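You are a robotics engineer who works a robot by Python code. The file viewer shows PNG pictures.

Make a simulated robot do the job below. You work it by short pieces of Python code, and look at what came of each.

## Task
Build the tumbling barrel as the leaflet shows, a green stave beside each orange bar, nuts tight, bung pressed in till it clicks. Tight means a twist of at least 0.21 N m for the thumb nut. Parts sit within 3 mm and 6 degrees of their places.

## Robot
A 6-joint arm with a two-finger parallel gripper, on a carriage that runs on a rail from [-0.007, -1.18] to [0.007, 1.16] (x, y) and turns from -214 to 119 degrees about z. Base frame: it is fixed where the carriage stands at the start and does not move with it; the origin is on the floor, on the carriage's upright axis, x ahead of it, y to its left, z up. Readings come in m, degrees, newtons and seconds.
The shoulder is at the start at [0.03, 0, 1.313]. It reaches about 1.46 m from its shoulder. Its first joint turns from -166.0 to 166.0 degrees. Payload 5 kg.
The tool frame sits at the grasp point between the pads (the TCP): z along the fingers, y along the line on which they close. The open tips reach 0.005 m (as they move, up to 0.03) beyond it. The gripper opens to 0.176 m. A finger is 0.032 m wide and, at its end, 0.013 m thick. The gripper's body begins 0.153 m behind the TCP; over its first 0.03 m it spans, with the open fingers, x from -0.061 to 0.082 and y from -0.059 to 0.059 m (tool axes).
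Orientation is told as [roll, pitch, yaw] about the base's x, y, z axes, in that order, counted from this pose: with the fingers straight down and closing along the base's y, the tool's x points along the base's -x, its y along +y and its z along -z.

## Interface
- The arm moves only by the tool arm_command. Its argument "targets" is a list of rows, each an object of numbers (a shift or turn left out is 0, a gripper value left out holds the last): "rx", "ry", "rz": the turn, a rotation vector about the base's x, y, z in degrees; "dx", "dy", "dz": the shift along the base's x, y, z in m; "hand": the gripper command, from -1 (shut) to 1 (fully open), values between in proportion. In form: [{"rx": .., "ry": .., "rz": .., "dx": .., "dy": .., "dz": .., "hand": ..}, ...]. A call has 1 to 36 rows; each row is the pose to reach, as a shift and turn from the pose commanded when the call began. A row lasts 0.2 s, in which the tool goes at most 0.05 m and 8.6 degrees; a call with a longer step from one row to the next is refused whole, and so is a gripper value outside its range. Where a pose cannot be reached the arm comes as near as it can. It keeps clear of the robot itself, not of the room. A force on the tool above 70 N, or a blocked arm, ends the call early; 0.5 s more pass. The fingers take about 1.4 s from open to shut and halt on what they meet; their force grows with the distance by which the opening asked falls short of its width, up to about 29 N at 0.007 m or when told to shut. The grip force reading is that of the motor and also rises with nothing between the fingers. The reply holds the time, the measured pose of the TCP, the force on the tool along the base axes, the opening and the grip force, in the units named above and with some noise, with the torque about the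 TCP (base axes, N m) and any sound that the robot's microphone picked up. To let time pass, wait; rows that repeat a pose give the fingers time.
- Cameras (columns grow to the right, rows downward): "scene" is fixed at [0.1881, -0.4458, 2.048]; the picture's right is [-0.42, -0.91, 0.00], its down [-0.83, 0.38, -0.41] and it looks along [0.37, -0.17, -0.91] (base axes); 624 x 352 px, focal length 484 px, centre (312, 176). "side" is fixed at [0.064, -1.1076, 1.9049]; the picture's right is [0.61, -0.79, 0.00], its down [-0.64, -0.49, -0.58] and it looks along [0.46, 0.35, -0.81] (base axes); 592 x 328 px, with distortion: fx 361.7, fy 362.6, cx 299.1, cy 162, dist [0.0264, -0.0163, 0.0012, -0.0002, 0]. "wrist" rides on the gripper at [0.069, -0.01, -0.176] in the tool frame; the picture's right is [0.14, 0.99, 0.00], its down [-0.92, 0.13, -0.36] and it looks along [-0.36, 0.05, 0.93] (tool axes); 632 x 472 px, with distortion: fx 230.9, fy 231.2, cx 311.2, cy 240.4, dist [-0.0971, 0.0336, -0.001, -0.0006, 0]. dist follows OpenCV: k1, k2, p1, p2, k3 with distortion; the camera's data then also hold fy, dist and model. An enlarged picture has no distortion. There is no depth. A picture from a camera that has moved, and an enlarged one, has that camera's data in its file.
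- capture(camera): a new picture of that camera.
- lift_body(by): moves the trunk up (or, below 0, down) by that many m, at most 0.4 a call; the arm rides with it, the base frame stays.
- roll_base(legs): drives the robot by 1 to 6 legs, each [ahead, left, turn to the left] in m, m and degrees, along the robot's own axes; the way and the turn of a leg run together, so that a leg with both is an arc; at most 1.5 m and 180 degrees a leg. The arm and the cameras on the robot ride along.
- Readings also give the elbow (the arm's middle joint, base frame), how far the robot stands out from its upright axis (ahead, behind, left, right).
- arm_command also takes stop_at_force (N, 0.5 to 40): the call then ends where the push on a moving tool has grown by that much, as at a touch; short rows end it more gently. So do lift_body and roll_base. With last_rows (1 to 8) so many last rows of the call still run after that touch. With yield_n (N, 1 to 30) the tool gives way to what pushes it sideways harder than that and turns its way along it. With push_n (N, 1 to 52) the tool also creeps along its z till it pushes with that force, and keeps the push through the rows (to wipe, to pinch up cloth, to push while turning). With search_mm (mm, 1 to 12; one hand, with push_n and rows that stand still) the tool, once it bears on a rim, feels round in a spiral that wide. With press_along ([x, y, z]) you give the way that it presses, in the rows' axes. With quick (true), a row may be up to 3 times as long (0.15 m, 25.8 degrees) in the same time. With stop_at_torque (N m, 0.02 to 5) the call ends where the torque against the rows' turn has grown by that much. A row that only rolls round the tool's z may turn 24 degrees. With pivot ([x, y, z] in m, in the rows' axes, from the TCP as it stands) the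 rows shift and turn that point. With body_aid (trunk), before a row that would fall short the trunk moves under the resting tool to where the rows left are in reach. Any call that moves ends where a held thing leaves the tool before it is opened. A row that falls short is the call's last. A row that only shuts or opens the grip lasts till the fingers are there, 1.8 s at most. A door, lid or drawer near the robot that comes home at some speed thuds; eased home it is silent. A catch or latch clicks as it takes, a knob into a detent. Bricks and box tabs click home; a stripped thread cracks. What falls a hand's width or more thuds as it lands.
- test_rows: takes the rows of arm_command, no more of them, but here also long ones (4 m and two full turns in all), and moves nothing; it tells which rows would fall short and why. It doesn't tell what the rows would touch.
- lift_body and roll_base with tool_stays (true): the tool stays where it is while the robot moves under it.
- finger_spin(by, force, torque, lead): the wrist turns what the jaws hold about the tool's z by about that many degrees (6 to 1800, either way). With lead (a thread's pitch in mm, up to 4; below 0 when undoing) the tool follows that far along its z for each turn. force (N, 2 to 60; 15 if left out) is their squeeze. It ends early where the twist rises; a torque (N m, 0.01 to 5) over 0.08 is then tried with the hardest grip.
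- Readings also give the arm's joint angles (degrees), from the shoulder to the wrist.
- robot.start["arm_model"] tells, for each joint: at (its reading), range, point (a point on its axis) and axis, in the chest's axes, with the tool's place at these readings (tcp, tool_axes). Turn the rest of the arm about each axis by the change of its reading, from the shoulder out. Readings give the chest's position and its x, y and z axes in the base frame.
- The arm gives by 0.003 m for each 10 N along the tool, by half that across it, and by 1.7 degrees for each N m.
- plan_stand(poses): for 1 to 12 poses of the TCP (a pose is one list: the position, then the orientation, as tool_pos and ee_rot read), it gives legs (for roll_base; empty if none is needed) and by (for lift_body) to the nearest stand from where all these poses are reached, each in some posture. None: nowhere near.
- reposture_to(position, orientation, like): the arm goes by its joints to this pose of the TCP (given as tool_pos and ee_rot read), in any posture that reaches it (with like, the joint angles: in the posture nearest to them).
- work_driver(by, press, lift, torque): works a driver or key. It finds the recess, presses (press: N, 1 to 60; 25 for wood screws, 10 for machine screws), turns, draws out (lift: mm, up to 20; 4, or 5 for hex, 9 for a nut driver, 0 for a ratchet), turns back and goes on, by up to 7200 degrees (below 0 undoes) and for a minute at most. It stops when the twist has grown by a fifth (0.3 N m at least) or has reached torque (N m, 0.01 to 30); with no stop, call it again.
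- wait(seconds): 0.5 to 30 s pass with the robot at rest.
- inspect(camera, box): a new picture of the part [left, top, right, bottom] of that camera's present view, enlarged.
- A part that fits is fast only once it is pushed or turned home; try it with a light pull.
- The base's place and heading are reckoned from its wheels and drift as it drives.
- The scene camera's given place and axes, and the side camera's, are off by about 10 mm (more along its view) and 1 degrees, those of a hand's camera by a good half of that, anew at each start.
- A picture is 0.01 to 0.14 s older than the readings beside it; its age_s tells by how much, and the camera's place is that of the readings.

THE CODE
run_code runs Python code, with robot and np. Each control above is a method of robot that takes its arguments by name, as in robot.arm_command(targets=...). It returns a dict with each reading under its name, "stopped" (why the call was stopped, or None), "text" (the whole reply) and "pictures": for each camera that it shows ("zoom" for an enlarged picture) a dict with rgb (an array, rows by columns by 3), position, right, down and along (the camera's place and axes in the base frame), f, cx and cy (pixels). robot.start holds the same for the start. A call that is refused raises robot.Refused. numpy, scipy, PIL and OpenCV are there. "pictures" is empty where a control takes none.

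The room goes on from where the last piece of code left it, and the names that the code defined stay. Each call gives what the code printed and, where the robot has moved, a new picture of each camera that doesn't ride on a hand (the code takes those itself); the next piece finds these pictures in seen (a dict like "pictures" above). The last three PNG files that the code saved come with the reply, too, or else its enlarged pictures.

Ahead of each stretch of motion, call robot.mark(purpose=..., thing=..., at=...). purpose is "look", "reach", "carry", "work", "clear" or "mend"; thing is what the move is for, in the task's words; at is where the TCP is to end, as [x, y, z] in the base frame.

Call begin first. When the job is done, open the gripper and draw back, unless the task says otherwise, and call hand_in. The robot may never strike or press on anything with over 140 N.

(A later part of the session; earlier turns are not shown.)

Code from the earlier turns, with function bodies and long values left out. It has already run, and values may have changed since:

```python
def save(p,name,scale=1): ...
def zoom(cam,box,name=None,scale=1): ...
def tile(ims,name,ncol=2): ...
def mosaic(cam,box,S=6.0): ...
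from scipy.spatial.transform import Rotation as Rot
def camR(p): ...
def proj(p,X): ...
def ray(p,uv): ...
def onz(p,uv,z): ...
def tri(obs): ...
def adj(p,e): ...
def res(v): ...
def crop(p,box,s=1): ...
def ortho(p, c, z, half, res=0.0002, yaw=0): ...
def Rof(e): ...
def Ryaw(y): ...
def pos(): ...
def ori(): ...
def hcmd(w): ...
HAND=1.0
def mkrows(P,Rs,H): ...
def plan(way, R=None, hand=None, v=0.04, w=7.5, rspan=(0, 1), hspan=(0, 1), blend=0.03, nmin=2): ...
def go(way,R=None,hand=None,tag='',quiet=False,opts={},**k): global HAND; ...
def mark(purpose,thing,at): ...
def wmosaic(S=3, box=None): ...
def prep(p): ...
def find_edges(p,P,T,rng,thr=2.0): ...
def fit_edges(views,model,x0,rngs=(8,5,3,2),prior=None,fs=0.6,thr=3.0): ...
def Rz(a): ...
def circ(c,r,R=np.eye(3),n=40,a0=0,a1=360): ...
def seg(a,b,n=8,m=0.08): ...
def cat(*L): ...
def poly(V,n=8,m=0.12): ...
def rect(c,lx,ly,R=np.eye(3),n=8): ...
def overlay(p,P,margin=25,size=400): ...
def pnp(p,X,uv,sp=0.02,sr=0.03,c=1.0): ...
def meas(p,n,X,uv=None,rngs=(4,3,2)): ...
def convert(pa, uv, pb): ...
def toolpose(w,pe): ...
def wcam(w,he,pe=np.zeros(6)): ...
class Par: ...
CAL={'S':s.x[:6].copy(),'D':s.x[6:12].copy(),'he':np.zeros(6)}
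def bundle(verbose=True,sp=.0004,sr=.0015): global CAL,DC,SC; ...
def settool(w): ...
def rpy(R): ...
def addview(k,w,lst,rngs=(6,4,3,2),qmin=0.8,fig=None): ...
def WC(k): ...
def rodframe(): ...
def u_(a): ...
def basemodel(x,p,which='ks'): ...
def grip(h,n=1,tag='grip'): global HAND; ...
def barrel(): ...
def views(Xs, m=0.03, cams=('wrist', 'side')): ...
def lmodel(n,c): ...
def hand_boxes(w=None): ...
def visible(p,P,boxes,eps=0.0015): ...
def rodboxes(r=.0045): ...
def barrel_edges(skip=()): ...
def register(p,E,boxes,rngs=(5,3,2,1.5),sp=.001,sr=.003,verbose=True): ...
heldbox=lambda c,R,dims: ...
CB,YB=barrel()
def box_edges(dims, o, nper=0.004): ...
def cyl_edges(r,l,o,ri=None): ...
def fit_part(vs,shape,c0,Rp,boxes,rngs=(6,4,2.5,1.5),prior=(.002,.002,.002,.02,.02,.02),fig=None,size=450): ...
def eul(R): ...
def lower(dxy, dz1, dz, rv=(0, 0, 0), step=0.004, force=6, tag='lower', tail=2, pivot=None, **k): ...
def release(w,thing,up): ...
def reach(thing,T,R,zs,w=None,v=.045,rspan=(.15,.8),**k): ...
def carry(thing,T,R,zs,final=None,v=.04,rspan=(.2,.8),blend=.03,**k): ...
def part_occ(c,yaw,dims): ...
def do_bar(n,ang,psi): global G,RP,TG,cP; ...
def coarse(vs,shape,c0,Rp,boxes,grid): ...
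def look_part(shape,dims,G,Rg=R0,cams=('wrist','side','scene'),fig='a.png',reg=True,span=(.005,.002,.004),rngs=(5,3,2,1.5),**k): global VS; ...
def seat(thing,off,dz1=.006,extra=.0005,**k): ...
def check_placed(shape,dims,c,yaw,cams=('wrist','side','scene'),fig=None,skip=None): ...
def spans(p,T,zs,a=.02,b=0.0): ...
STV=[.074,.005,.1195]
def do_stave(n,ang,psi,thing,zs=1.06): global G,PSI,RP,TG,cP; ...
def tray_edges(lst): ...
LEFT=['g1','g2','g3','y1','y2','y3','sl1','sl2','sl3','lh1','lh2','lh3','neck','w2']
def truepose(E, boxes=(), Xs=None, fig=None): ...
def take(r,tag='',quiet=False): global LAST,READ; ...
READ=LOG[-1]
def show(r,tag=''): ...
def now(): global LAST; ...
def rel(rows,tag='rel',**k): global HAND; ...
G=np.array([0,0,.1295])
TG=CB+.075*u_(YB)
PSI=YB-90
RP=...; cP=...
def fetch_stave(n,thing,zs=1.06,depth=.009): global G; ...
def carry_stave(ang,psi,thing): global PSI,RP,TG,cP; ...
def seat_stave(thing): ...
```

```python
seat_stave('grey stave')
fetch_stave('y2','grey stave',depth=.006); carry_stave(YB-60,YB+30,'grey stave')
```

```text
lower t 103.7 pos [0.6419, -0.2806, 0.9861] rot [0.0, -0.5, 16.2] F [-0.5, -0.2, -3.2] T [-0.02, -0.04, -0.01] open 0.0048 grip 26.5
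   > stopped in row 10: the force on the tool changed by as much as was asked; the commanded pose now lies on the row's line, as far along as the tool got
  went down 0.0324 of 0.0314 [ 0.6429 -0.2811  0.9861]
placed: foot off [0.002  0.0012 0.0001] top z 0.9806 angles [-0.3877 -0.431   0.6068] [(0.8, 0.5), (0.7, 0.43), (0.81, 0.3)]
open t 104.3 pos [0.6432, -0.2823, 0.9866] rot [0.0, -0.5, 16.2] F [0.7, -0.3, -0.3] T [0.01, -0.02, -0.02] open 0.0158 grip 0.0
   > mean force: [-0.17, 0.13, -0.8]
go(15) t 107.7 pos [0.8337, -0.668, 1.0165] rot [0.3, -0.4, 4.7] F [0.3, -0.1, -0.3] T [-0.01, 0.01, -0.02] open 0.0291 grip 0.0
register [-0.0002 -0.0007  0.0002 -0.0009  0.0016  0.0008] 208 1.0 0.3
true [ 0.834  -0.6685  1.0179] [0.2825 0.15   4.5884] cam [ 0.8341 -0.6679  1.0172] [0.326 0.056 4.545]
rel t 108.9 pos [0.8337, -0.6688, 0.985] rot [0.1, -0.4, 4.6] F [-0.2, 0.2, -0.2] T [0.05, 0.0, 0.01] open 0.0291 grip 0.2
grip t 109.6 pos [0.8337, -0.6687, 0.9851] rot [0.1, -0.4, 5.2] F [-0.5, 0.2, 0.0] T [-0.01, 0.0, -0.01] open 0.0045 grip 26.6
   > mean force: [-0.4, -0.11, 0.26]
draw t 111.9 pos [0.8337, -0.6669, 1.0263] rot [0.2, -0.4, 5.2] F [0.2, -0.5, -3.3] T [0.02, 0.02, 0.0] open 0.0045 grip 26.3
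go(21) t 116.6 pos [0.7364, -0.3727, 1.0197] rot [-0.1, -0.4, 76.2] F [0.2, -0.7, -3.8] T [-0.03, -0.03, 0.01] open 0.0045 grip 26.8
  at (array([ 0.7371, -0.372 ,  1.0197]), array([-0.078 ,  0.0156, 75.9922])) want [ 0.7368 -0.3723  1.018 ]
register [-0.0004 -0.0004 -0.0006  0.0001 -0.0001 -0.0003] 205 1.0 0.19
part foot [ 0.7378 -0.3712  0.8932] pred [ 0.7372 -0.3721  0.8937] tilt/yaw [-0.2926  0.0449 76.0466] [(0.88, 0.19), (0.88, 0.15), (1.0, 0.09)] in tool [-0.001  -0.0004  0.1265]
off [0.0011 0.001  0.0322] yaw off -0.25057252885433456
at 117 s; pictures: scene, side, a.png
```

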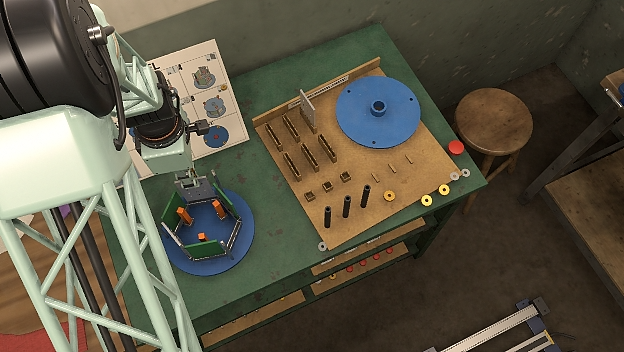

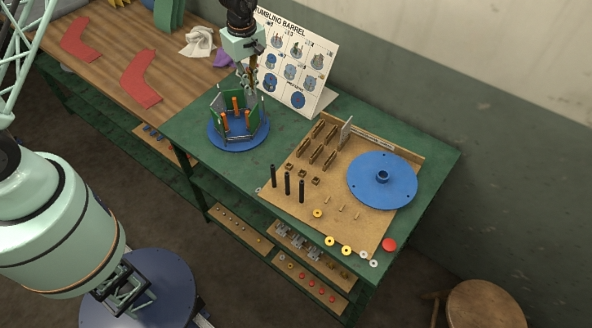

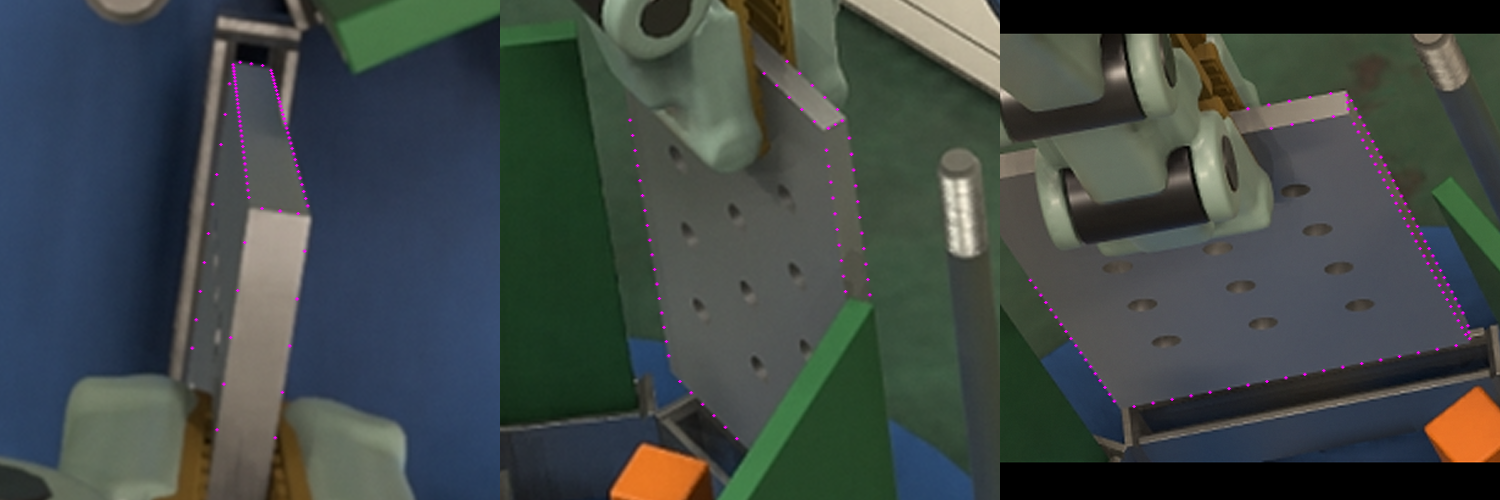

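```python
check_placed(lambda o:box_edges(STV,o),STV,CB+.075*u_(YB+60),YB-30,cams=('side','scene'))
seat_stave('grey stave')
fetch_stave('y3','grey stave',depth=.006); carry_stave(YB+180,YB-90,'grey stave')
```

```text
placed: foot off [-0.0002  0.0021 -0.0001] top z 0.9804 angles [ 1.1061 -0.0273  0.1441] [(0.77, 0.17), (0.7, 0.34)]
lower t 119.4 pos [0.7349, -0.3741, 0.9869] rot [-0.2, -0.4, 76.7] F [0.7, 0.7, -3.6] T [-0.06, -0.01, -0.02] open 0.0045 grip 26.3
   > stopped in row 10: the force on the tool changed by as much as was asked; the commanded pose now lies on the row's line, as far along as the tool got
  went down 0.0326 of 0.0322 [ 0.7351 -0.3734  0.9871]
placed: foot off [ 0.0003  0.0001 -0.0025] top z 0.978 angles [ 0.1211 -0.6388  0.7727] [(0.32, 0.42), (0.77, 0.39), (0.93, 0.19)]
open t 119.9 pos [0.7349, -0.3742, 0.9868] rot [-0.2, -0.4, 76.6] F [0.4, 0.3, 0.9] T [-0.01, -0.03, 0.0] open 0.016 grip 0.0
   > mean force: [-0.05, 0.15, -0.68]
go(16) t 123.5 pos [0.8383, -0.7226, 1.0186] rot [0.0, -0.2, 4.9] F [-0.8, -0.3, 0.6] T [-0.05, -0.04, 0.0] open 0.0299 grip 0.0
register [-0.001  -0.0003  0.0002  0.002   0.0022 -0.0015] 213 1.0 0.33
true [ 0.8383 -0.7225  1.0194] [0.0504 0.4079 4.7763] cam [ 0.839  -0.7225  1.0189] [-0.0729  0.2905  4.8589]
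rel t 124.7 pos [0.8394, -0.7225, 0.9834] rot [-0.1, -0.2, 4.9] F [0.1, -0.1, -0.3] T [0.03, -0.03, 0.0] open 0.0299 grip 0.0
grip t 125.4 pos [0.8394, -0.7227, 0.9833] rot [-0.1, -0.3, 4.9] F [0.2, 0.4, -0.3] T [-0.03, 0.0, -0.04] open 0.0046 grip 26.1
   > mean force: [-0.03, -0.12, -0.13]
draw t 127.7 pos [0.8381, -0.7234, 1.0284] rot [0.2, -0.5, 4.9] F [-0.5, -1.1, -2.7] T [0.06, 0.04, -0.03] open 0.0046 grip 26.4
go(20) t 132.2 pos [0.6137, -0.4079, 1.0176] rot [0.0, -0.4, -43.5] F [0.3, -0.1, -3.2] T [-0.02, -0.02, 0.0] open 0.0046 grip 26.3
  at (array([ 0.6143, -0.4084,  1.0173]), array([ -0.0711,  -0.041 , -43.6192])) want [ 0.6121 -0.4087  1.018 ]
register [-0.001   0.0007 -0.      0.0018 -0.0005  0.0005] 190 0.98 0.17
part foot [ 0.6136 -0.4074  0.8895] pred [ 0.6142 -0.4086  0.8913] tilt/yaw [ -0.0765  -0.151  -43.5657] [(0.88, 0.25), (0.96, 0.34), (0.96, 0.21)] in tool [0.0013 0.0004 0.1278]
off [0.0015 0.0013 0.0284] yaw off 0.13718269860651588
at 132 s; pictures: scene, side, a.png
```

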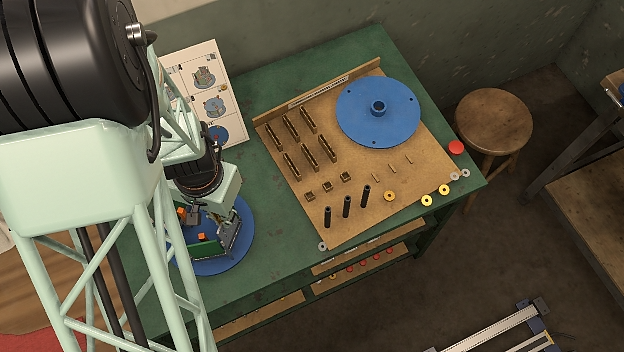

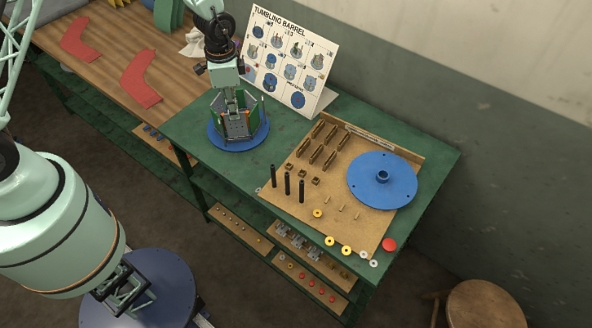

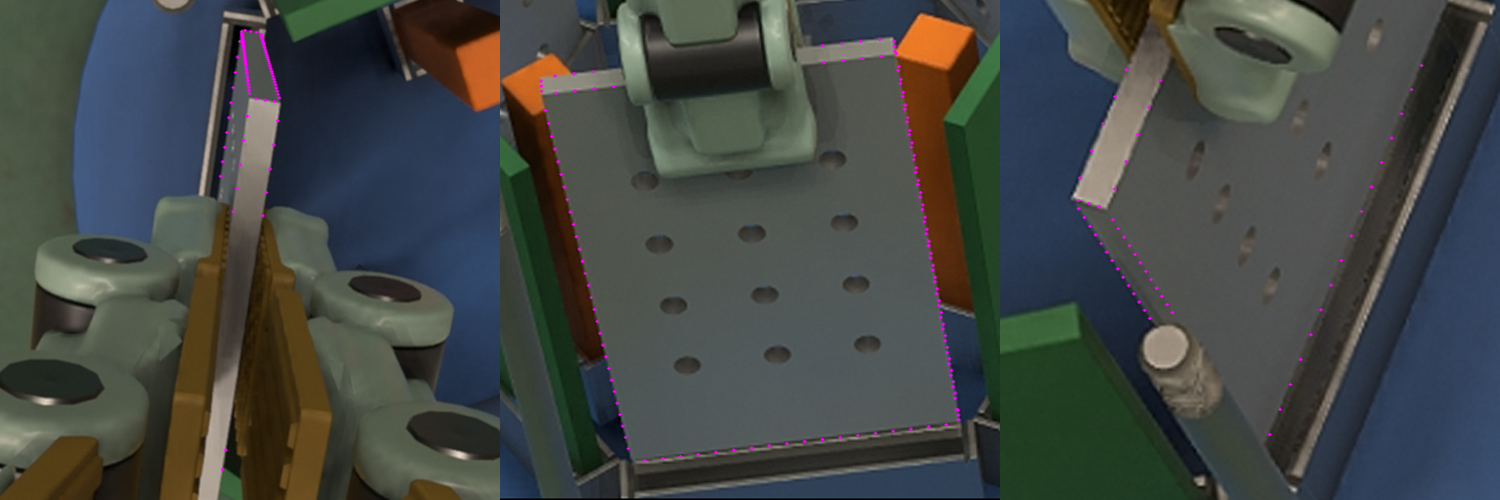

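```python
seat_stave('grey stave')
SLV=[.016,.016,.120]
slshape=lambda o:cyl_edges(.008,.120,o,.0044)
def fetch_sleeve(n,psi,gx):
    global G
    Rt=Ryaw(psi); F=CAL[n]+[0,0,.004]-Rt@[gx,0,0]; T=F+[0,0,.036]
    mark('reach','sleeve',F); p=pos(); zs=1.06
    go([[p[0],p[1],zs],[T[0],T[1],zs],T],Rt,hcmd(.04),rspan=spans(p,T,zs,-.01,-.01),hspan=(.25,.7),v=.045)
    tp,tR=truepose(tray_edges(LEFT))
    d=F-tp; rv=np.degrees(Rot.from_matrix(Rt@tR.T).as_rotvec())*[.5,.5,0]
    assert np.linalg.norm(d[:2])<.005
    rel([np.r_[d*[.6,.6,.3],rv*.6],np.r_[d*[1,1,.7],rv],np.r_[d*[1,1,.93],rv],np.r_[d,rv]])
    grip(-1); now(); LEFT.remove(n)
    assert READ['opening']>.01
    G=np.array([gx,0,.124])
def carry_sleeve(rod,psi):
    global cP,RP,TG
    TG=CAL[rod].copy(); Rt=Ryaw(psi); T=TG+[0,0,.007]-Rt@G
    carry('sleeve',T,Rt,1.165,T-[0,0,.153],v=.04,blend=.04)
    assert READ['opening']>.01
    cP,RP=look_part(slshape,SLV,G,size=500,span=(.0035,.0021,.0021),prior=(.002,.002,.002,.03,.03,.0001)); print('off',cP-TG,'axis',np.degrees(RP[:2,2]))
fetch_sleeve('sl1',YB-90,.005); carry_sleeve('rodB',YB-90)
```

```text
lower t 134.8 pos [0.6117, -0.41, 0.9887] rot [-0.1, -0.3, -43.5] F [0.3, 0.3, -2.7] T [0.0, 0.04, 0.0] open 0.0046 grip 26.7
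   > stopped in row 9: the force on the tool changed by as much as was asked; the commanded pose now lies on the row's line, as far along as the tool got
  went down 0.0288 of 0.0284 [ 0.6126 -0.41    0.9885]
placed: foot off [-0.0002 -0.0004 -0.0001] top z 0.9804 angles [-0.3023 -0.0154  0.3073] [(0.74, 0.43), (0.98, 0.29), (0.91, 0.11)]
open t 135.6 pos [0.6118, -0.4101, 0.9887] rot [-0.1, -0.3, -43.5] F [0.1, -0.6, 0.4] T [0.0, 0.0, -0.04] open 0.016 grip 0.0
   > mean force: [-0.29, -0.01, -0.91]
go(11) t 138.5 pos [0.544, -0.6397, 1.0192] rot [-0.2, -0.2, -43.5] F [0.2, -0.3, -1.5] T [0.05, -0.03, -0.01] open 0.0403 grip 0.1
register [ 0.0001  0.0002  0.0002  0.0001 -0.0002  0.0001] 78 0.97 0.37
true [ 0.5435 -0.6383  1.0201] [ -0.2151   0.083  -43.7254] cam [ 0.5437 -0.6391  1.0196] [ -0.2267   0.0849 -43.7285]
rel t 139.5 pos [0.5459, -0.6402, 0.9834] rot [-0.2, -0.3, -43.5] F [-1.0, -0.2, 0.4] T [-0.03, -0.05, -0.02] open 0.0403 grip 0.1
grip t 140.3 pos [0.5458, -0.6401, 0.9834] rot [-0.2, -0.3, -43.5] F [0.3, -0.1, -0.6] T [-0.01, -0.03, 0.0] open 0.0161 grip 28.2
   > mean force: [0.32, 0.05, 0.34]
go(15) t 143.8 pos [0.7417, -0.4287, 1.1394] rot [0.1, -0.6, -43.6] F [0.0, 0.5, 0.2] T [0.03, -0.01, 0.0] open 0.0161 grip 29.1
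  at (array([ 0.7427, -0.4291,  1.138 ]), array([  0.1418,  -0.3208, -43.6533])) want [ 0.7426 -0.4297  1.1384]
register [-0.0009 -0.0001  0.0018  0.0004 -0.0002 -0.0004] 282 1.0 0.22
part foot [ 0.739  -0.4259  1.0154] pred [ 0.7397 -0.4259  1.014 ] tilt/yaw [  0.0446  -0.171  -43.6529] [(0.66, 0.45), (0.82, 0.27), (0.99, 0.34)] in tool [ 0.0055 -0.0005  0.1226]
off [0.     0.0004 0.0081] axis [-0.1545  0.0858]
at 144 s; pictures: scene, side, a.png
```

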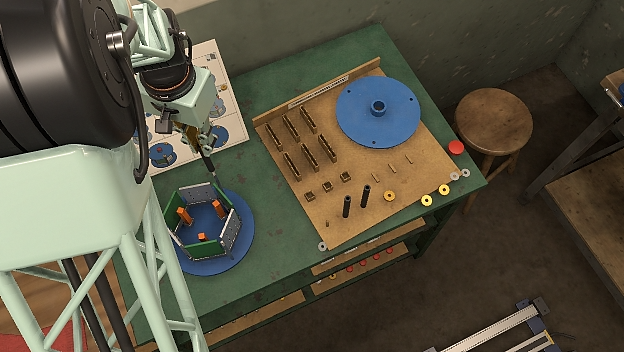

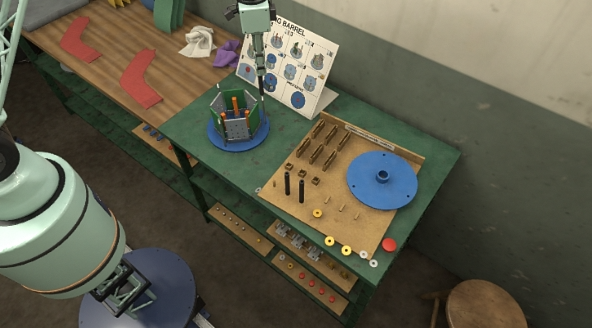

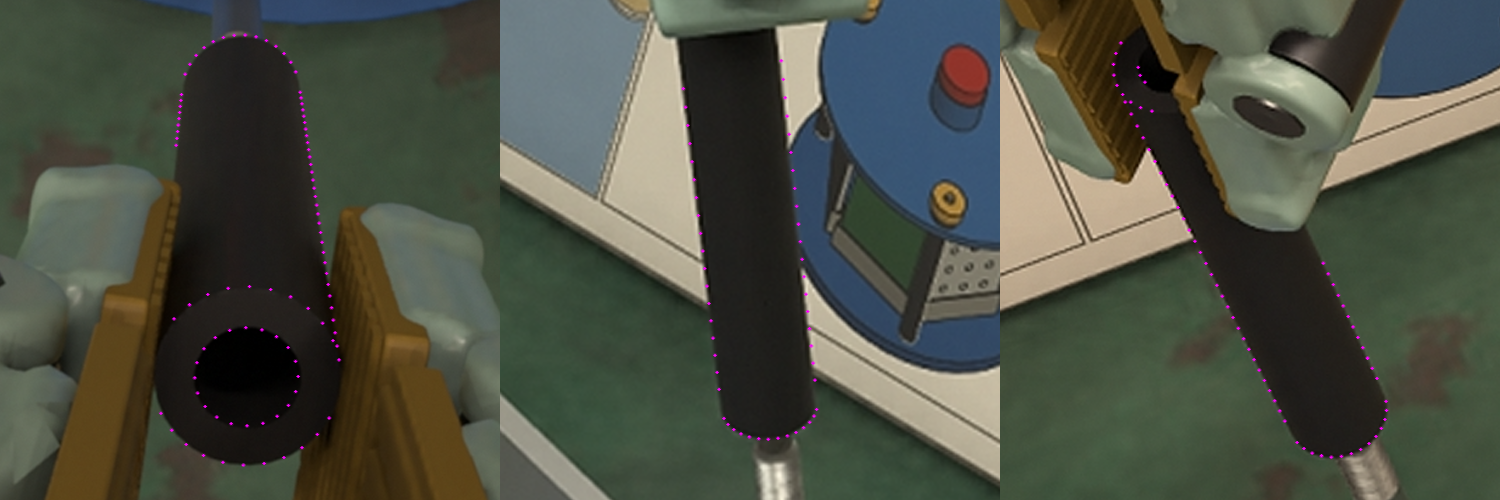

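```python
def slide_sleeve():
    off=TG-cP; tot=cP[2]-CB[2]; z0=pos()[2]
    mark('carry','sleeve',pos()+[off[0],off[1],-tot])
    a=-off[2]
    zs=[.3*a,.6*a,.85*a,a+.001,a+.004,a+.008]+list(np.linspace(a+.008,tot-.006,14)[1:])+[tot-.003,tot,tot+.0015]
    fs=[.7,1]+[1]*(len(zs)-2)
    r=rel([[off[0]*f,off[1]*f,-z] for f,z in zip(fs,zs)],stop_at_force=8,tag='slide')
    print('went',z0-pos()[2],'of',tot); return tot-(z0-pos()[2])
short=slide_sleeve()
vs=views([pos(),TG-[0,0,.146]],0.025,('wrist','side','scene')); tile([v['rgb'] for v in vs],'a.png',3)
```

```text
slide t 151.1 pos [0.7425, -0.4295, 0.9846] rot [0.1, -0.5, -43.6] F [0.9, 2.3, 5.5] T [0.12, 0.08, -0.01] open 0.0161 grip 28.6
went 0.15300539328459584 of 0.15437927799214946
at 151 s; pictures: scene, side, a.png
```

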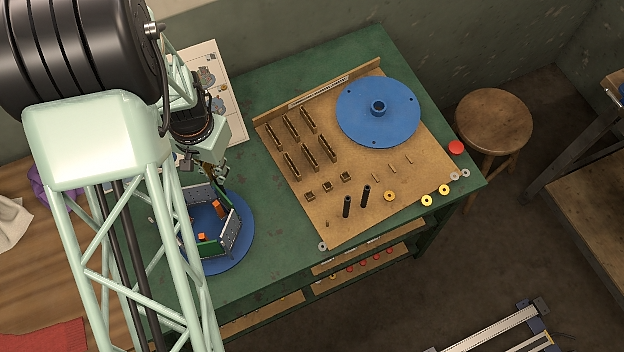

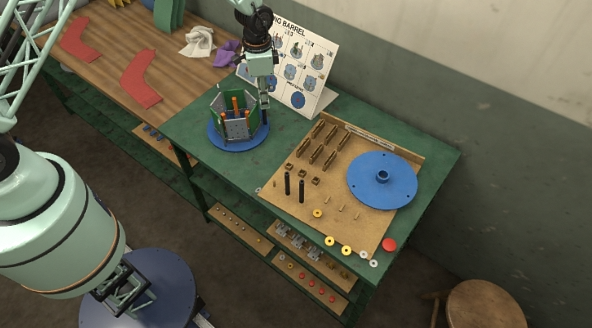

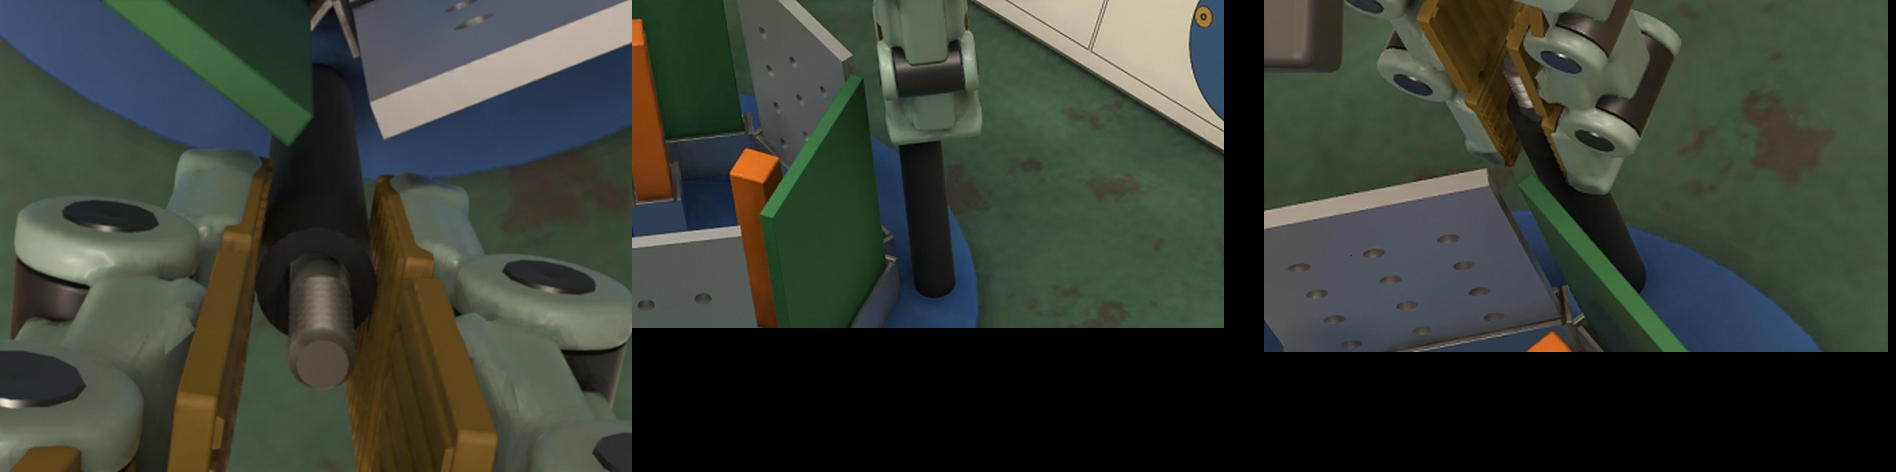

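```python
release(.03,'sleeve',.075); part_occ(np.r_[TG[:2],CB[2]],0,[.015,.015,.12])
fetch_sleeve('sl2',YB-30,-.005); carry_sleeve('rodC',YB-30)
```

```text
open t 152.3 pos [0.7426, -0.4297, 0.9846] rot [0.1, -0.5, -43.6] F [-0.9, 0.5, -0.3] T [-0.02, -0.01, 0.0] open 0.0302 grip 0.0
   > mean force: [0.34, 0.32, 0.18]
go(15) t 155.8 pos [0.5425, -0.6927, 1.0166] rot [0.5, -0.2, 16.5] F [-0.4, -0.5, 0.1] T [-0.03, -0.02, -0.02] open 0.0393 grip 0.1
register [-0.0002  0.0006  0.0004  0.0009 -0.0001 -0.0005] 114 0.99 0.18
true [ 0.5417 -0.6919  1.0173] [ 0.5279  0.1568 16.3682] cam [ 0.5422 -0.6927  1.0167] [ 0.4792  0.1749 16.3947]
rel t 156.8 pos [0.5391, -0.6923, 0.9828] rot [-0.3, -0.2, 16.6] F [-0.2, 0.7, -0.4] T [-0.03, 0.01, 0.02] open 0.0393 grip 0.0
grip t 158.0 pos [0.539, -0.6924, 0.983] rot [-0.3, -0.2, 16.6] F [0.6, -0.5, 0.2] T [0.0, 0.01, 0.0] open 0.0157 grip 28.7
   > mean force: [-0.05, 0.01, -0.23]
go(16) t 161.6 pos [0.561, -0.3865, 1.1386] rot [0.4, -0.6, 16.3] F [0.4, 0.2, -0.1] T [0.04, 0.06, 0.04] open 0.0157 grip 28.6
  at (array([ 0.5618, -0.3858,  1.1388]), array([ 0.2544, -0.3171, 16.1986])) want [ 0.5594 -0.385   1.1383]
register [-0.0005  0.0001 -0.0002  0.0004  0.0019  0.0004] 45 1.0 0.09
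part foot [ 0.5676 -0.3819  1.0153] pred [ 0.5671 -0.3837  1.0148] tilt/yaw [ 0.5042  0.053  16.198 ] [(0.62, 0.56), (0.98, 0.14), (0.94, 0.43)] in tool [-0.006   0.0015  0.1236]
off [0.0034 0.0017 0.0079] axis [ 0.1916 -0.4693]
at 162 s; pictures: scene, side, a.png
```

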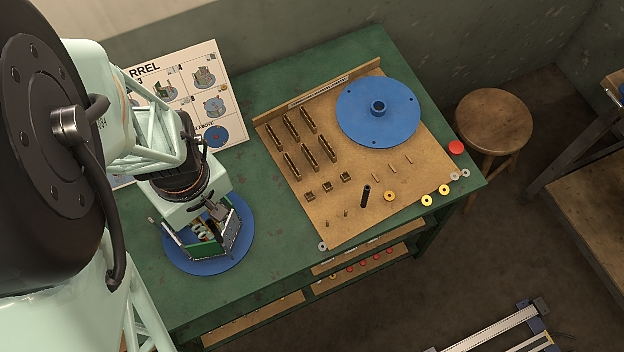

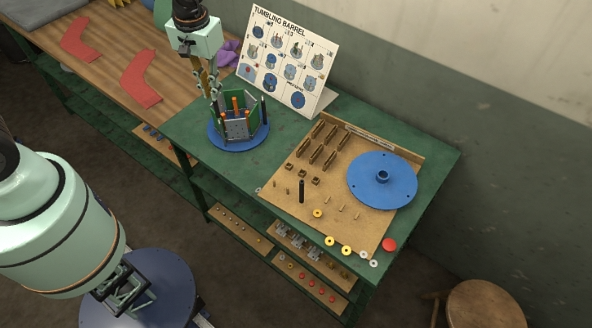

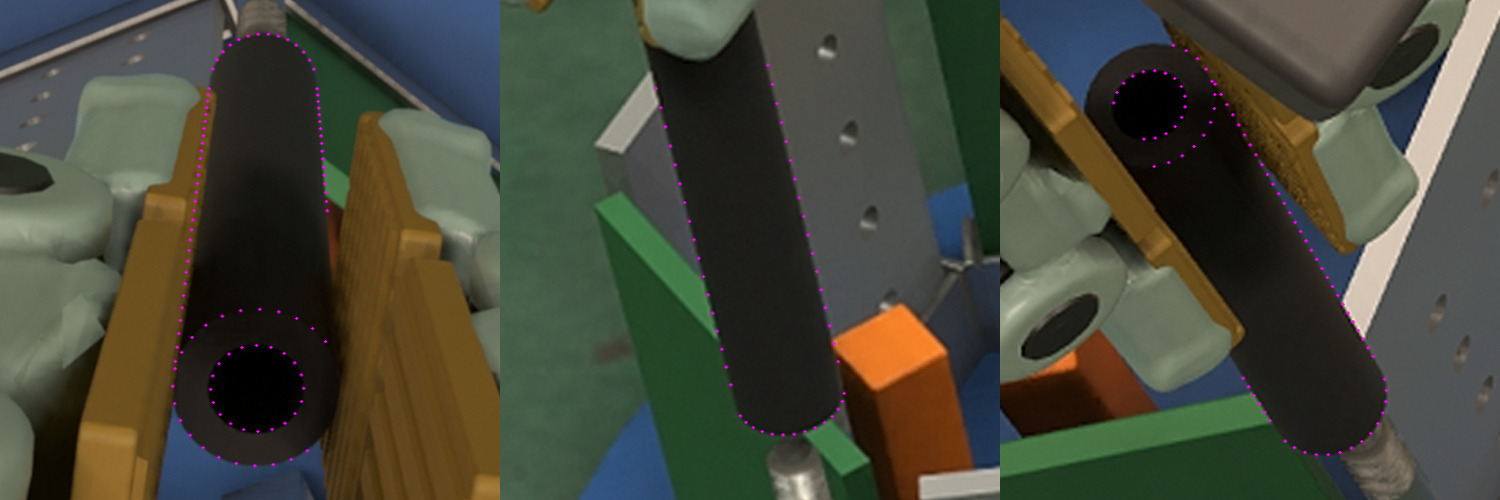

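```python
def approach_sleeve(gap=.0035):
    global cP,RP,G
    off=TG+[0,0,gap]-cP; rv=np.degrees(np.cross(RP[:,2],[0,0,1]))*.8
    G=ori().T@(cP-pos()); G[1]*=.5
    mark('carry','sleeve',pos()+off-[0,0,.146+gap])
    rel([np.r_[off*f,rv*f] for f in(.6,1,1)],pivot=[float(x) for x in cP-pos()])
    cP,RP=look_part(slshape,SLV,G,size=500,span=(.0021,.0021,.0021),prior=(.002,.002,.002,.03,.03,.0001)); print('off',cP-TG,'axis',np.degrees(RP[:2,2]))
approach_sleeve()
if np.linalg.norm((cP-TG)[:2])<.0012:
    short=slide_sleeve()
    vs=views([pos(),TG-[0,0,.146]],0.025,('wrist','side','scene')); tile([v['rgb'] for v in vs],'b.png',3)
```

```text
rel t 162.4 pos [0.5556, -0.387, 1.1344] rot [-0.1, -0.3, 16.3] F [-0.2, 0.4, -1.2] T [0.01, 0.04, -0.02] open 0.0157 grip 28.7
register [ 0.     -0.      0.0001 -0.0002 -0.0003 -0.0001] 28 1.0 0.13
part foot [ 0.5625 -0.3851  1.0113] pred [ 0.5616 -0.3848  1.0105] tilt/yaw [-0.0213  0.1961 16.1791] [(0.71, 0.75), (0.98, 0.35), (0.64, 0.19)] in tool [-0.0068  0.0002  0.1228]
off [-0.0017 -0.0015  0.0039] axis [0.1824 0.0751]
at 162 s; pictures: scene, side, a.png
```

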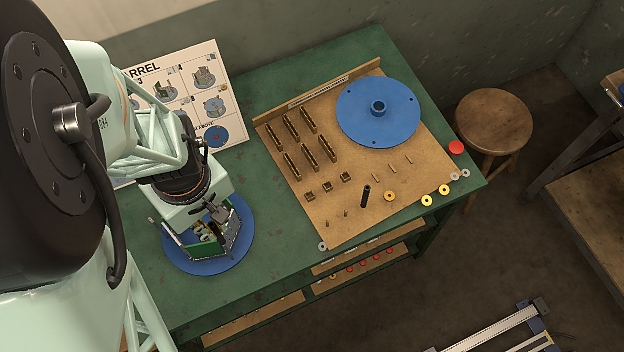

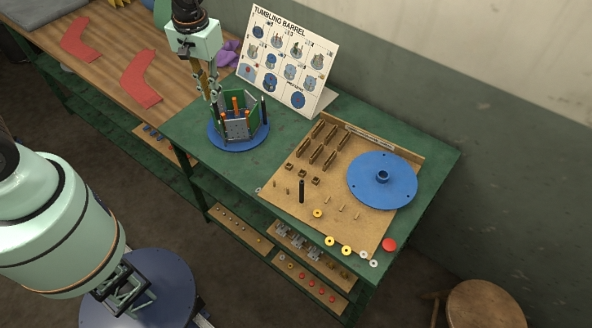

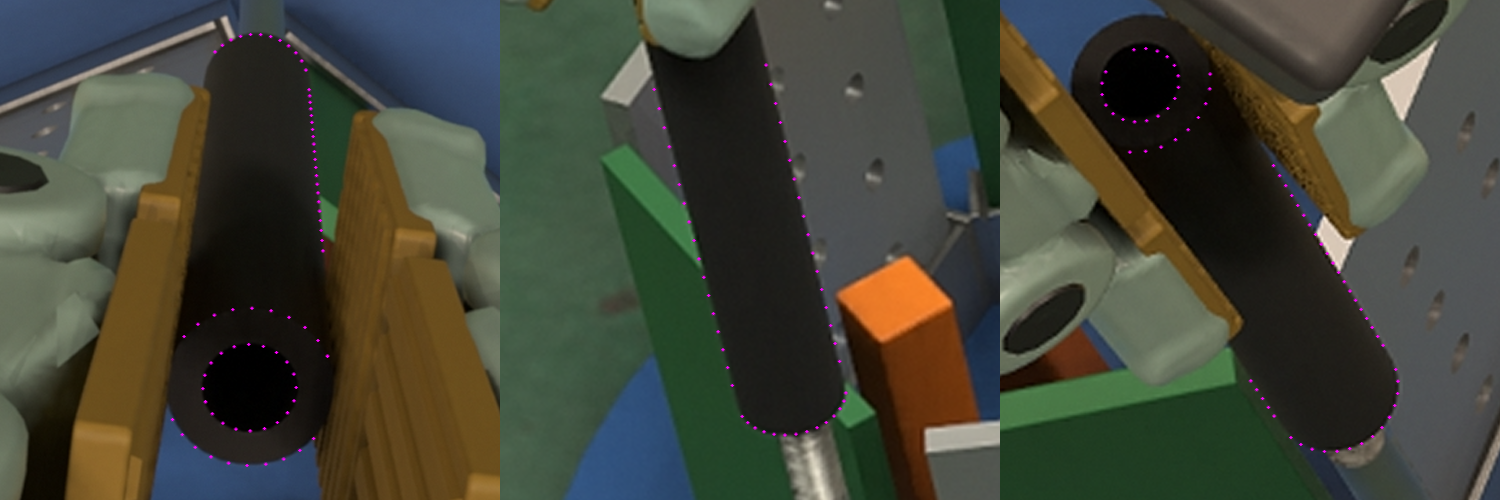

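```python
def slide_sleeve(gain=.7):
    off=TG-cP; tot=cP[2]-CB[2]; z0=pos()[2]; a=-off[2]; off=off*gain
    mark('carry','sleeve',pos()+[off[0],off[1],-tot])
    zs=[.2*a,.5*a,.8*a,a+.001,a+.004,a+.008]+list(np.linspace(a+.008,tot-.006,14)[1:])+[tot-.003,tot,tot+.0005]
    fs=[.7,1]+[1]*(len(zs)-2)
    r=rel([[off[0]*f,off[1]*f,-z] for f,z in zip(fs,zs)],stop_at_force=8,tag='slide')
    print('went',z0-pos()[2],'of',tot); return tot-(z0-pos()[2])
short=slide_sleeve()
vs=views([pos(),TG-[0,0,.146]],0.025,('wrist','side','scene')); tile([v['rgb'] for v in vs],'b.png',3)
```

```text
slide t 169.7 pos [0.5563, -0.3848, 0.9842] rot [-0.3, -0.6, 16.4] F [0.4, -0.6, 3.5] T [0.04, 0.02, -0.01] open 0.0157 grip 29.2
went 0.14965850860867302 of 0.15025153133700309
at 170 s; pictures: scene, side, b.png
```

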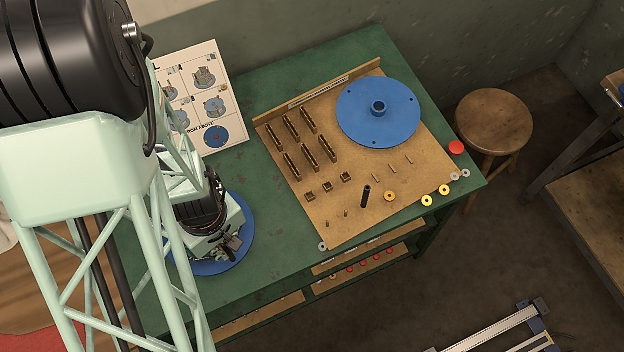

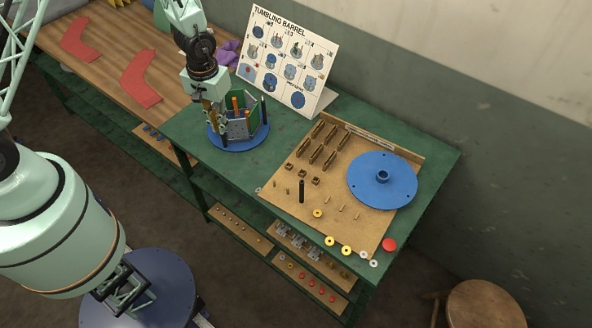

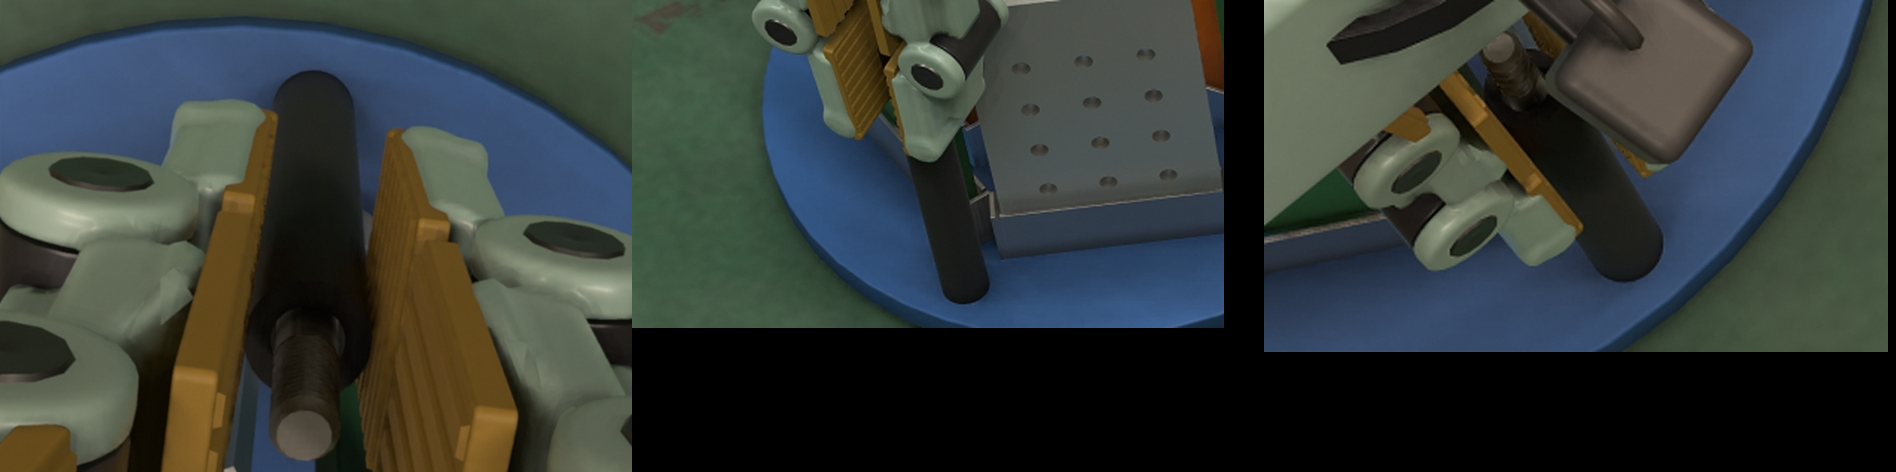

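```python
CE=pos().copy()
def arm(rows,tag='',**k):
    # run rows and keep a filtered estimate of the commanded position
    global CE
    r=take(robot.arm_command(targets=rows,**k),tag); l=rows[-1]
    d=np.array([l.get('dx',0),l.get('dy',0),l.get('dz',0)])
    if 'pivot' in k:
        pv=np.array(k['pivot']); d=d+pv-Rot.from_rotvec(np.radians([l.get('rx',0),l.get('ry',0),l.get('rz',0)])).as_matrix()@pv
    now()
    if r['stopped'] or any(x in k for x in('push_n','yield_n')): CE=pos().copy()
    else:
        CE=CE+d; e=pos()-CE
        if np.linalg.norm(d)>1e-4: print('   err',(e*1e3).round(1)); CE=CE+.35*e
    return r
def mkrows(P,Rs,H):
    p0=CE; r0=ori(); rows=[]
    for p,R,h in zip(P,Rs,H):
        d=p-p0; rv=np.degrees(Rot.from_matrix(R@r0.T).as_rotvec()) if R is not None else np.zeros(3)
        row=dict(dx=float(d[0]),dy=float(d[1]),dz=float(d[2]),rx=float(rv[0]),ry=float(rv[1]),rz=float(rv[2]))
        if h is not None: row['hand']=float(h)
        rows.append(row)
    return rows
def go(way,R=None,hand=None,tag='',opts={},**k):
    global HAND
    rows=plan(way,R,hand,**k)
    r=arm(rows,tag or 'go(%d)'%len(rows),**opts)
    if hand is not None: HAND=hand
    return r
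def rel(rows,tag='rel',**k):
    global HAND
    out=[]
    for r in rows:
        d=dict(dx=float(r[0]),dy=float(r[1]),dz=float(r[2]))
        if len(r)>=6: d.update(rx=float(r[3]),ry=float(r[4]),rz=float(r[5]))
        if len(r) in(4,7): d['hand']=float(r[-1]); HAND=d['hand']
        out.append(d)
    return arm(out,tag,**k)
def fetch_sleeve(n,psi,gx):
    global G
    Rt=Ryaw(psi); F=CAL[n]+[0,0,.004]-Rt@[gx,0,0]; T=F+[0,0,.036]
    mark('reach','sleeve',F); p=pos(); zs=1.06
    go([[p[0],p[1],zs],[T[0],T[1],zs],T],Rt,hcmd(.04),rspan=spans(p,T,zs,-.01,-.01),hspan=(.25,.7),v=.045)
    tp,tR=truepose(tray_edges(LEFT))
    d=F-(CE+tp-pos()); rv=np.degrees(Rot.from_matrix(Rt@tR.T).as_rotvec())*[.5,.5,0]
    assert np.linalg.norm(d[:2])<.005
    rel([np.r_[d*[.6,.6,.3],rv*.6],np.r_[d*[1,1,.7],rv],np.r_[d*[1,1,.93],rv],np.r_[d,rv]])
    grip(-1); now(); LEFT.remove(n)
    assert READ['opening']>.01
    G=ori().T@(CAL[n]-pos()); G[1]=0; G[2]+=.12; print('G',G)
release(.03,'sleeve',.075); part_occ(np.r_[TG[:2],CB[2]],0,[.015,.015,.12]); CE=pos().copy()
fetch_sleeve('sl3',YB+30,.005); carry_sleeve('rodA',YB+30); print('cmd-meas',CE-pos())
```

```text
open t 170.7 pos [0.5562, -0.3848, 0.9841] rot [-0.3, -0.6, 16.4] F [-0.6, 0.2, 0.5] T [0.0, 0.0, -0.02] open 0.0294 grip 0.1
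   > mean force: [-0.31, 0.14, 0.22]
go(15) t 174.2 pos [0.551, -0.7429, 1.0184] rot [0.1, -0.5, 76.4] F [-0.3, 0.4, -0.8] T [-0.02, -0.07, -0.05] open 0.0398 grip 0.1
   err [-0.7 -1.4 -0.5]
register [ 0.0014 -0.0003 -0.0005  0.0008  0.0004 -0.0005] 119 1.0 0.12
true [ 0.5512 -0.7427  1.0192] [ 0.214  -0.1605 76.2826] cam [ 0.5504 -0.7427  1.019 ] [ 0.1826 -0.1229 76.3141]
rel t 175.2 pos [0.55, -0.7424, 0.9835] rot [0.1, -0.4, 76.4] F [0.0, -0.3, -0.5] T [0.02, 0.0, 0.01] open 0.0398 grip 0.0
   err [-0.3 -1.3 -0. ]
grip t 176.4 pos [0.5501, -0.7425, 0.983] rot [0.1, -0.4, 76.4] F [-0.1, 0.3, -0.3] T [0.0, 0.01, 0.0] open 0.0145 grip 28.5
   > mean force: [-0.17, -0.07, 0.04]
G [0.0033 0.     0.1233]
go(21) t 181.1 pos [0.6906, -0.2502, 1.1381] rot [0.1, -0.6, 76.3] F [-0.4, 0.3, 0.3] T [0.06, 0.01, -0.02] open 0.0145 grip 28.9
   err [1.7 1.3 0.5]
  at (array([ 0.691 , -0.2491,  1.1381]), array([ 0.0355, -0.1597, 76.2353])) want [ 0.6893 -0.2504  1.1376]
register [-0.0003 -0.0011 -0.0001 -0.0026  0.0003 -0.0007] 272 0.99 0.17
part foot [ 0.6907 -0.2537  1.0143] pred [ 0.6902 -0.252   1.0148] tilt/yaw [-0.2929 -0.3146 76.2367] [(0.34, 0.22), (0.96, 0.15), (0.97, 0.16)] in tool [ 0.0049 -0.0009  0.1238]
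off [ 0.0022 -0.      0.007 ] axis [-0.3594 -0.2359]
cmd-meas [-0.0011 -0.0009 -0.0003]
at 181 s; pictures: scene, side, a.png
```

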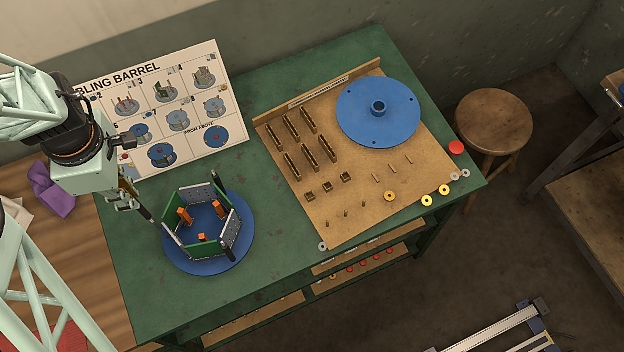

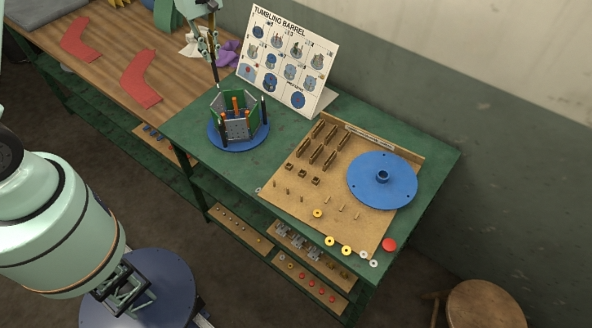

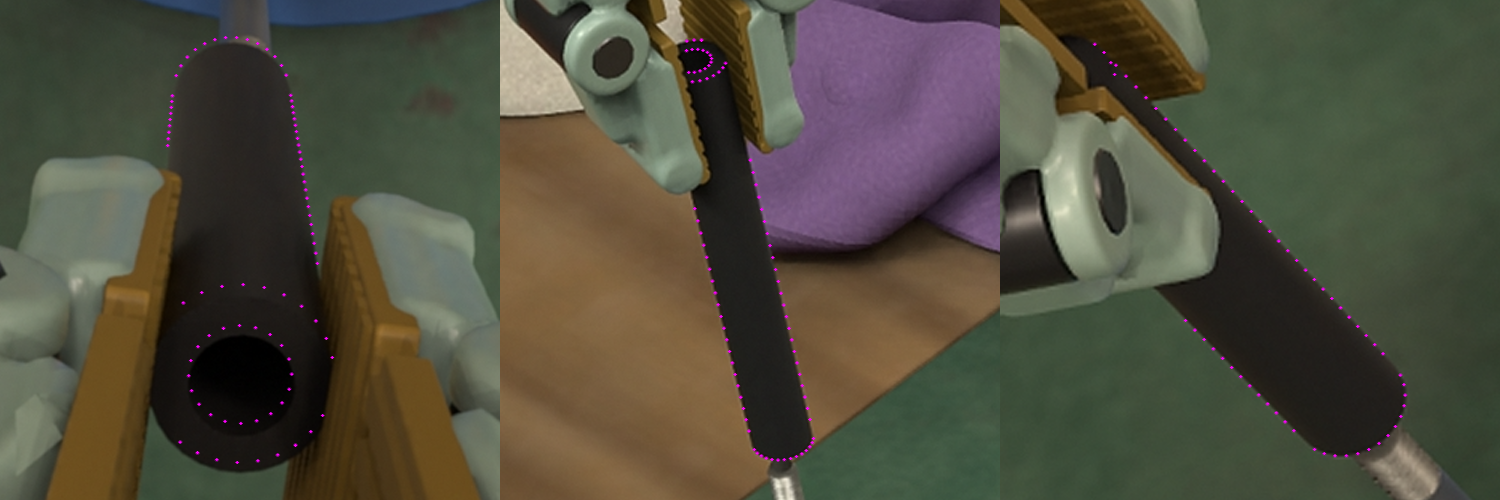

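```python
short=slide_sleeve(.7)
vs=views([pos(),TG-[0,0,.146]],0.025,('wrist','side','scene')); tile([v['rgb'] for v in vs],'b.png',3)
```

```text
slide t 183.6 pos [0.6883, -0.25, 1.1114] rot [0.1, -0.5, 76.4] F [0.4, 0.2, 0.3] T [0.02, 0.05, -0.04] open 0.0145 grip 29.3
   > stopped in row 8: the force on the tool changed by as much as was asked; the commanded pose now lies on the row's line, as far along as the tool got
went 0.02682782871823597 of 0.1533038079569532
at 184 s; pictures: scene, side, b.png
```

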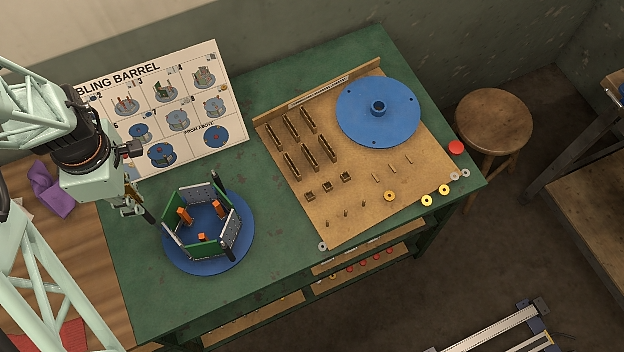

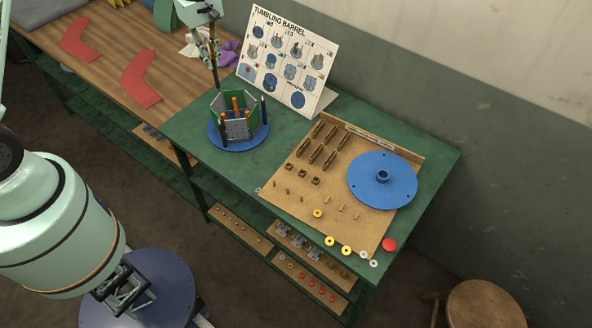

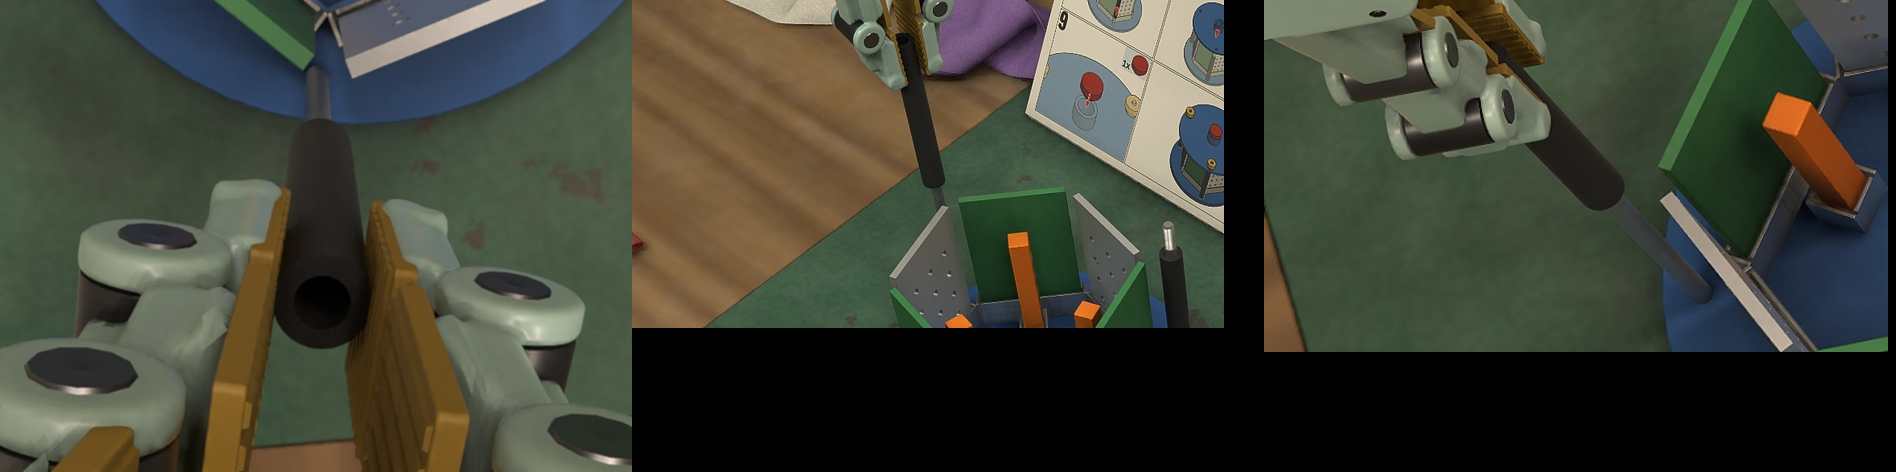

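```python
G=np.array([.004,0,.1238])
cP,RP=look_part(slshape,SLV,G,size=500,span=(.0021,.0021,.0021),prior=(.002,.002,.002,.03,.03,.0001)); print('off',cP-TG,'axis',np.degrees(RP[:2,2]))
top=cP+RP[:,2]*.1; print('top off',top-TG)
```

```text
register [ 0.0003  0.0001 -0.      0.0006 -0.0004  0.0008] 178 0.75 0.38
part foot [ 0.6876 -0.254   0.9873] pred [ 0.6867 -0.2531  0.9875] tilt/yaw [-0.089  -0.2943 76.2761] [(0.07, 0.65), (0.98, 0.33), (0.97, 0.28)] in tool [ 0.0047 -0.0011  0.124 ]
off [-0.0009 -0.0003 -0.02  ] axis [-0.1563 -0.2647]
top off [-0.0011 -0.0008  0.08  ]
at 184 s; pictures: a.png
```

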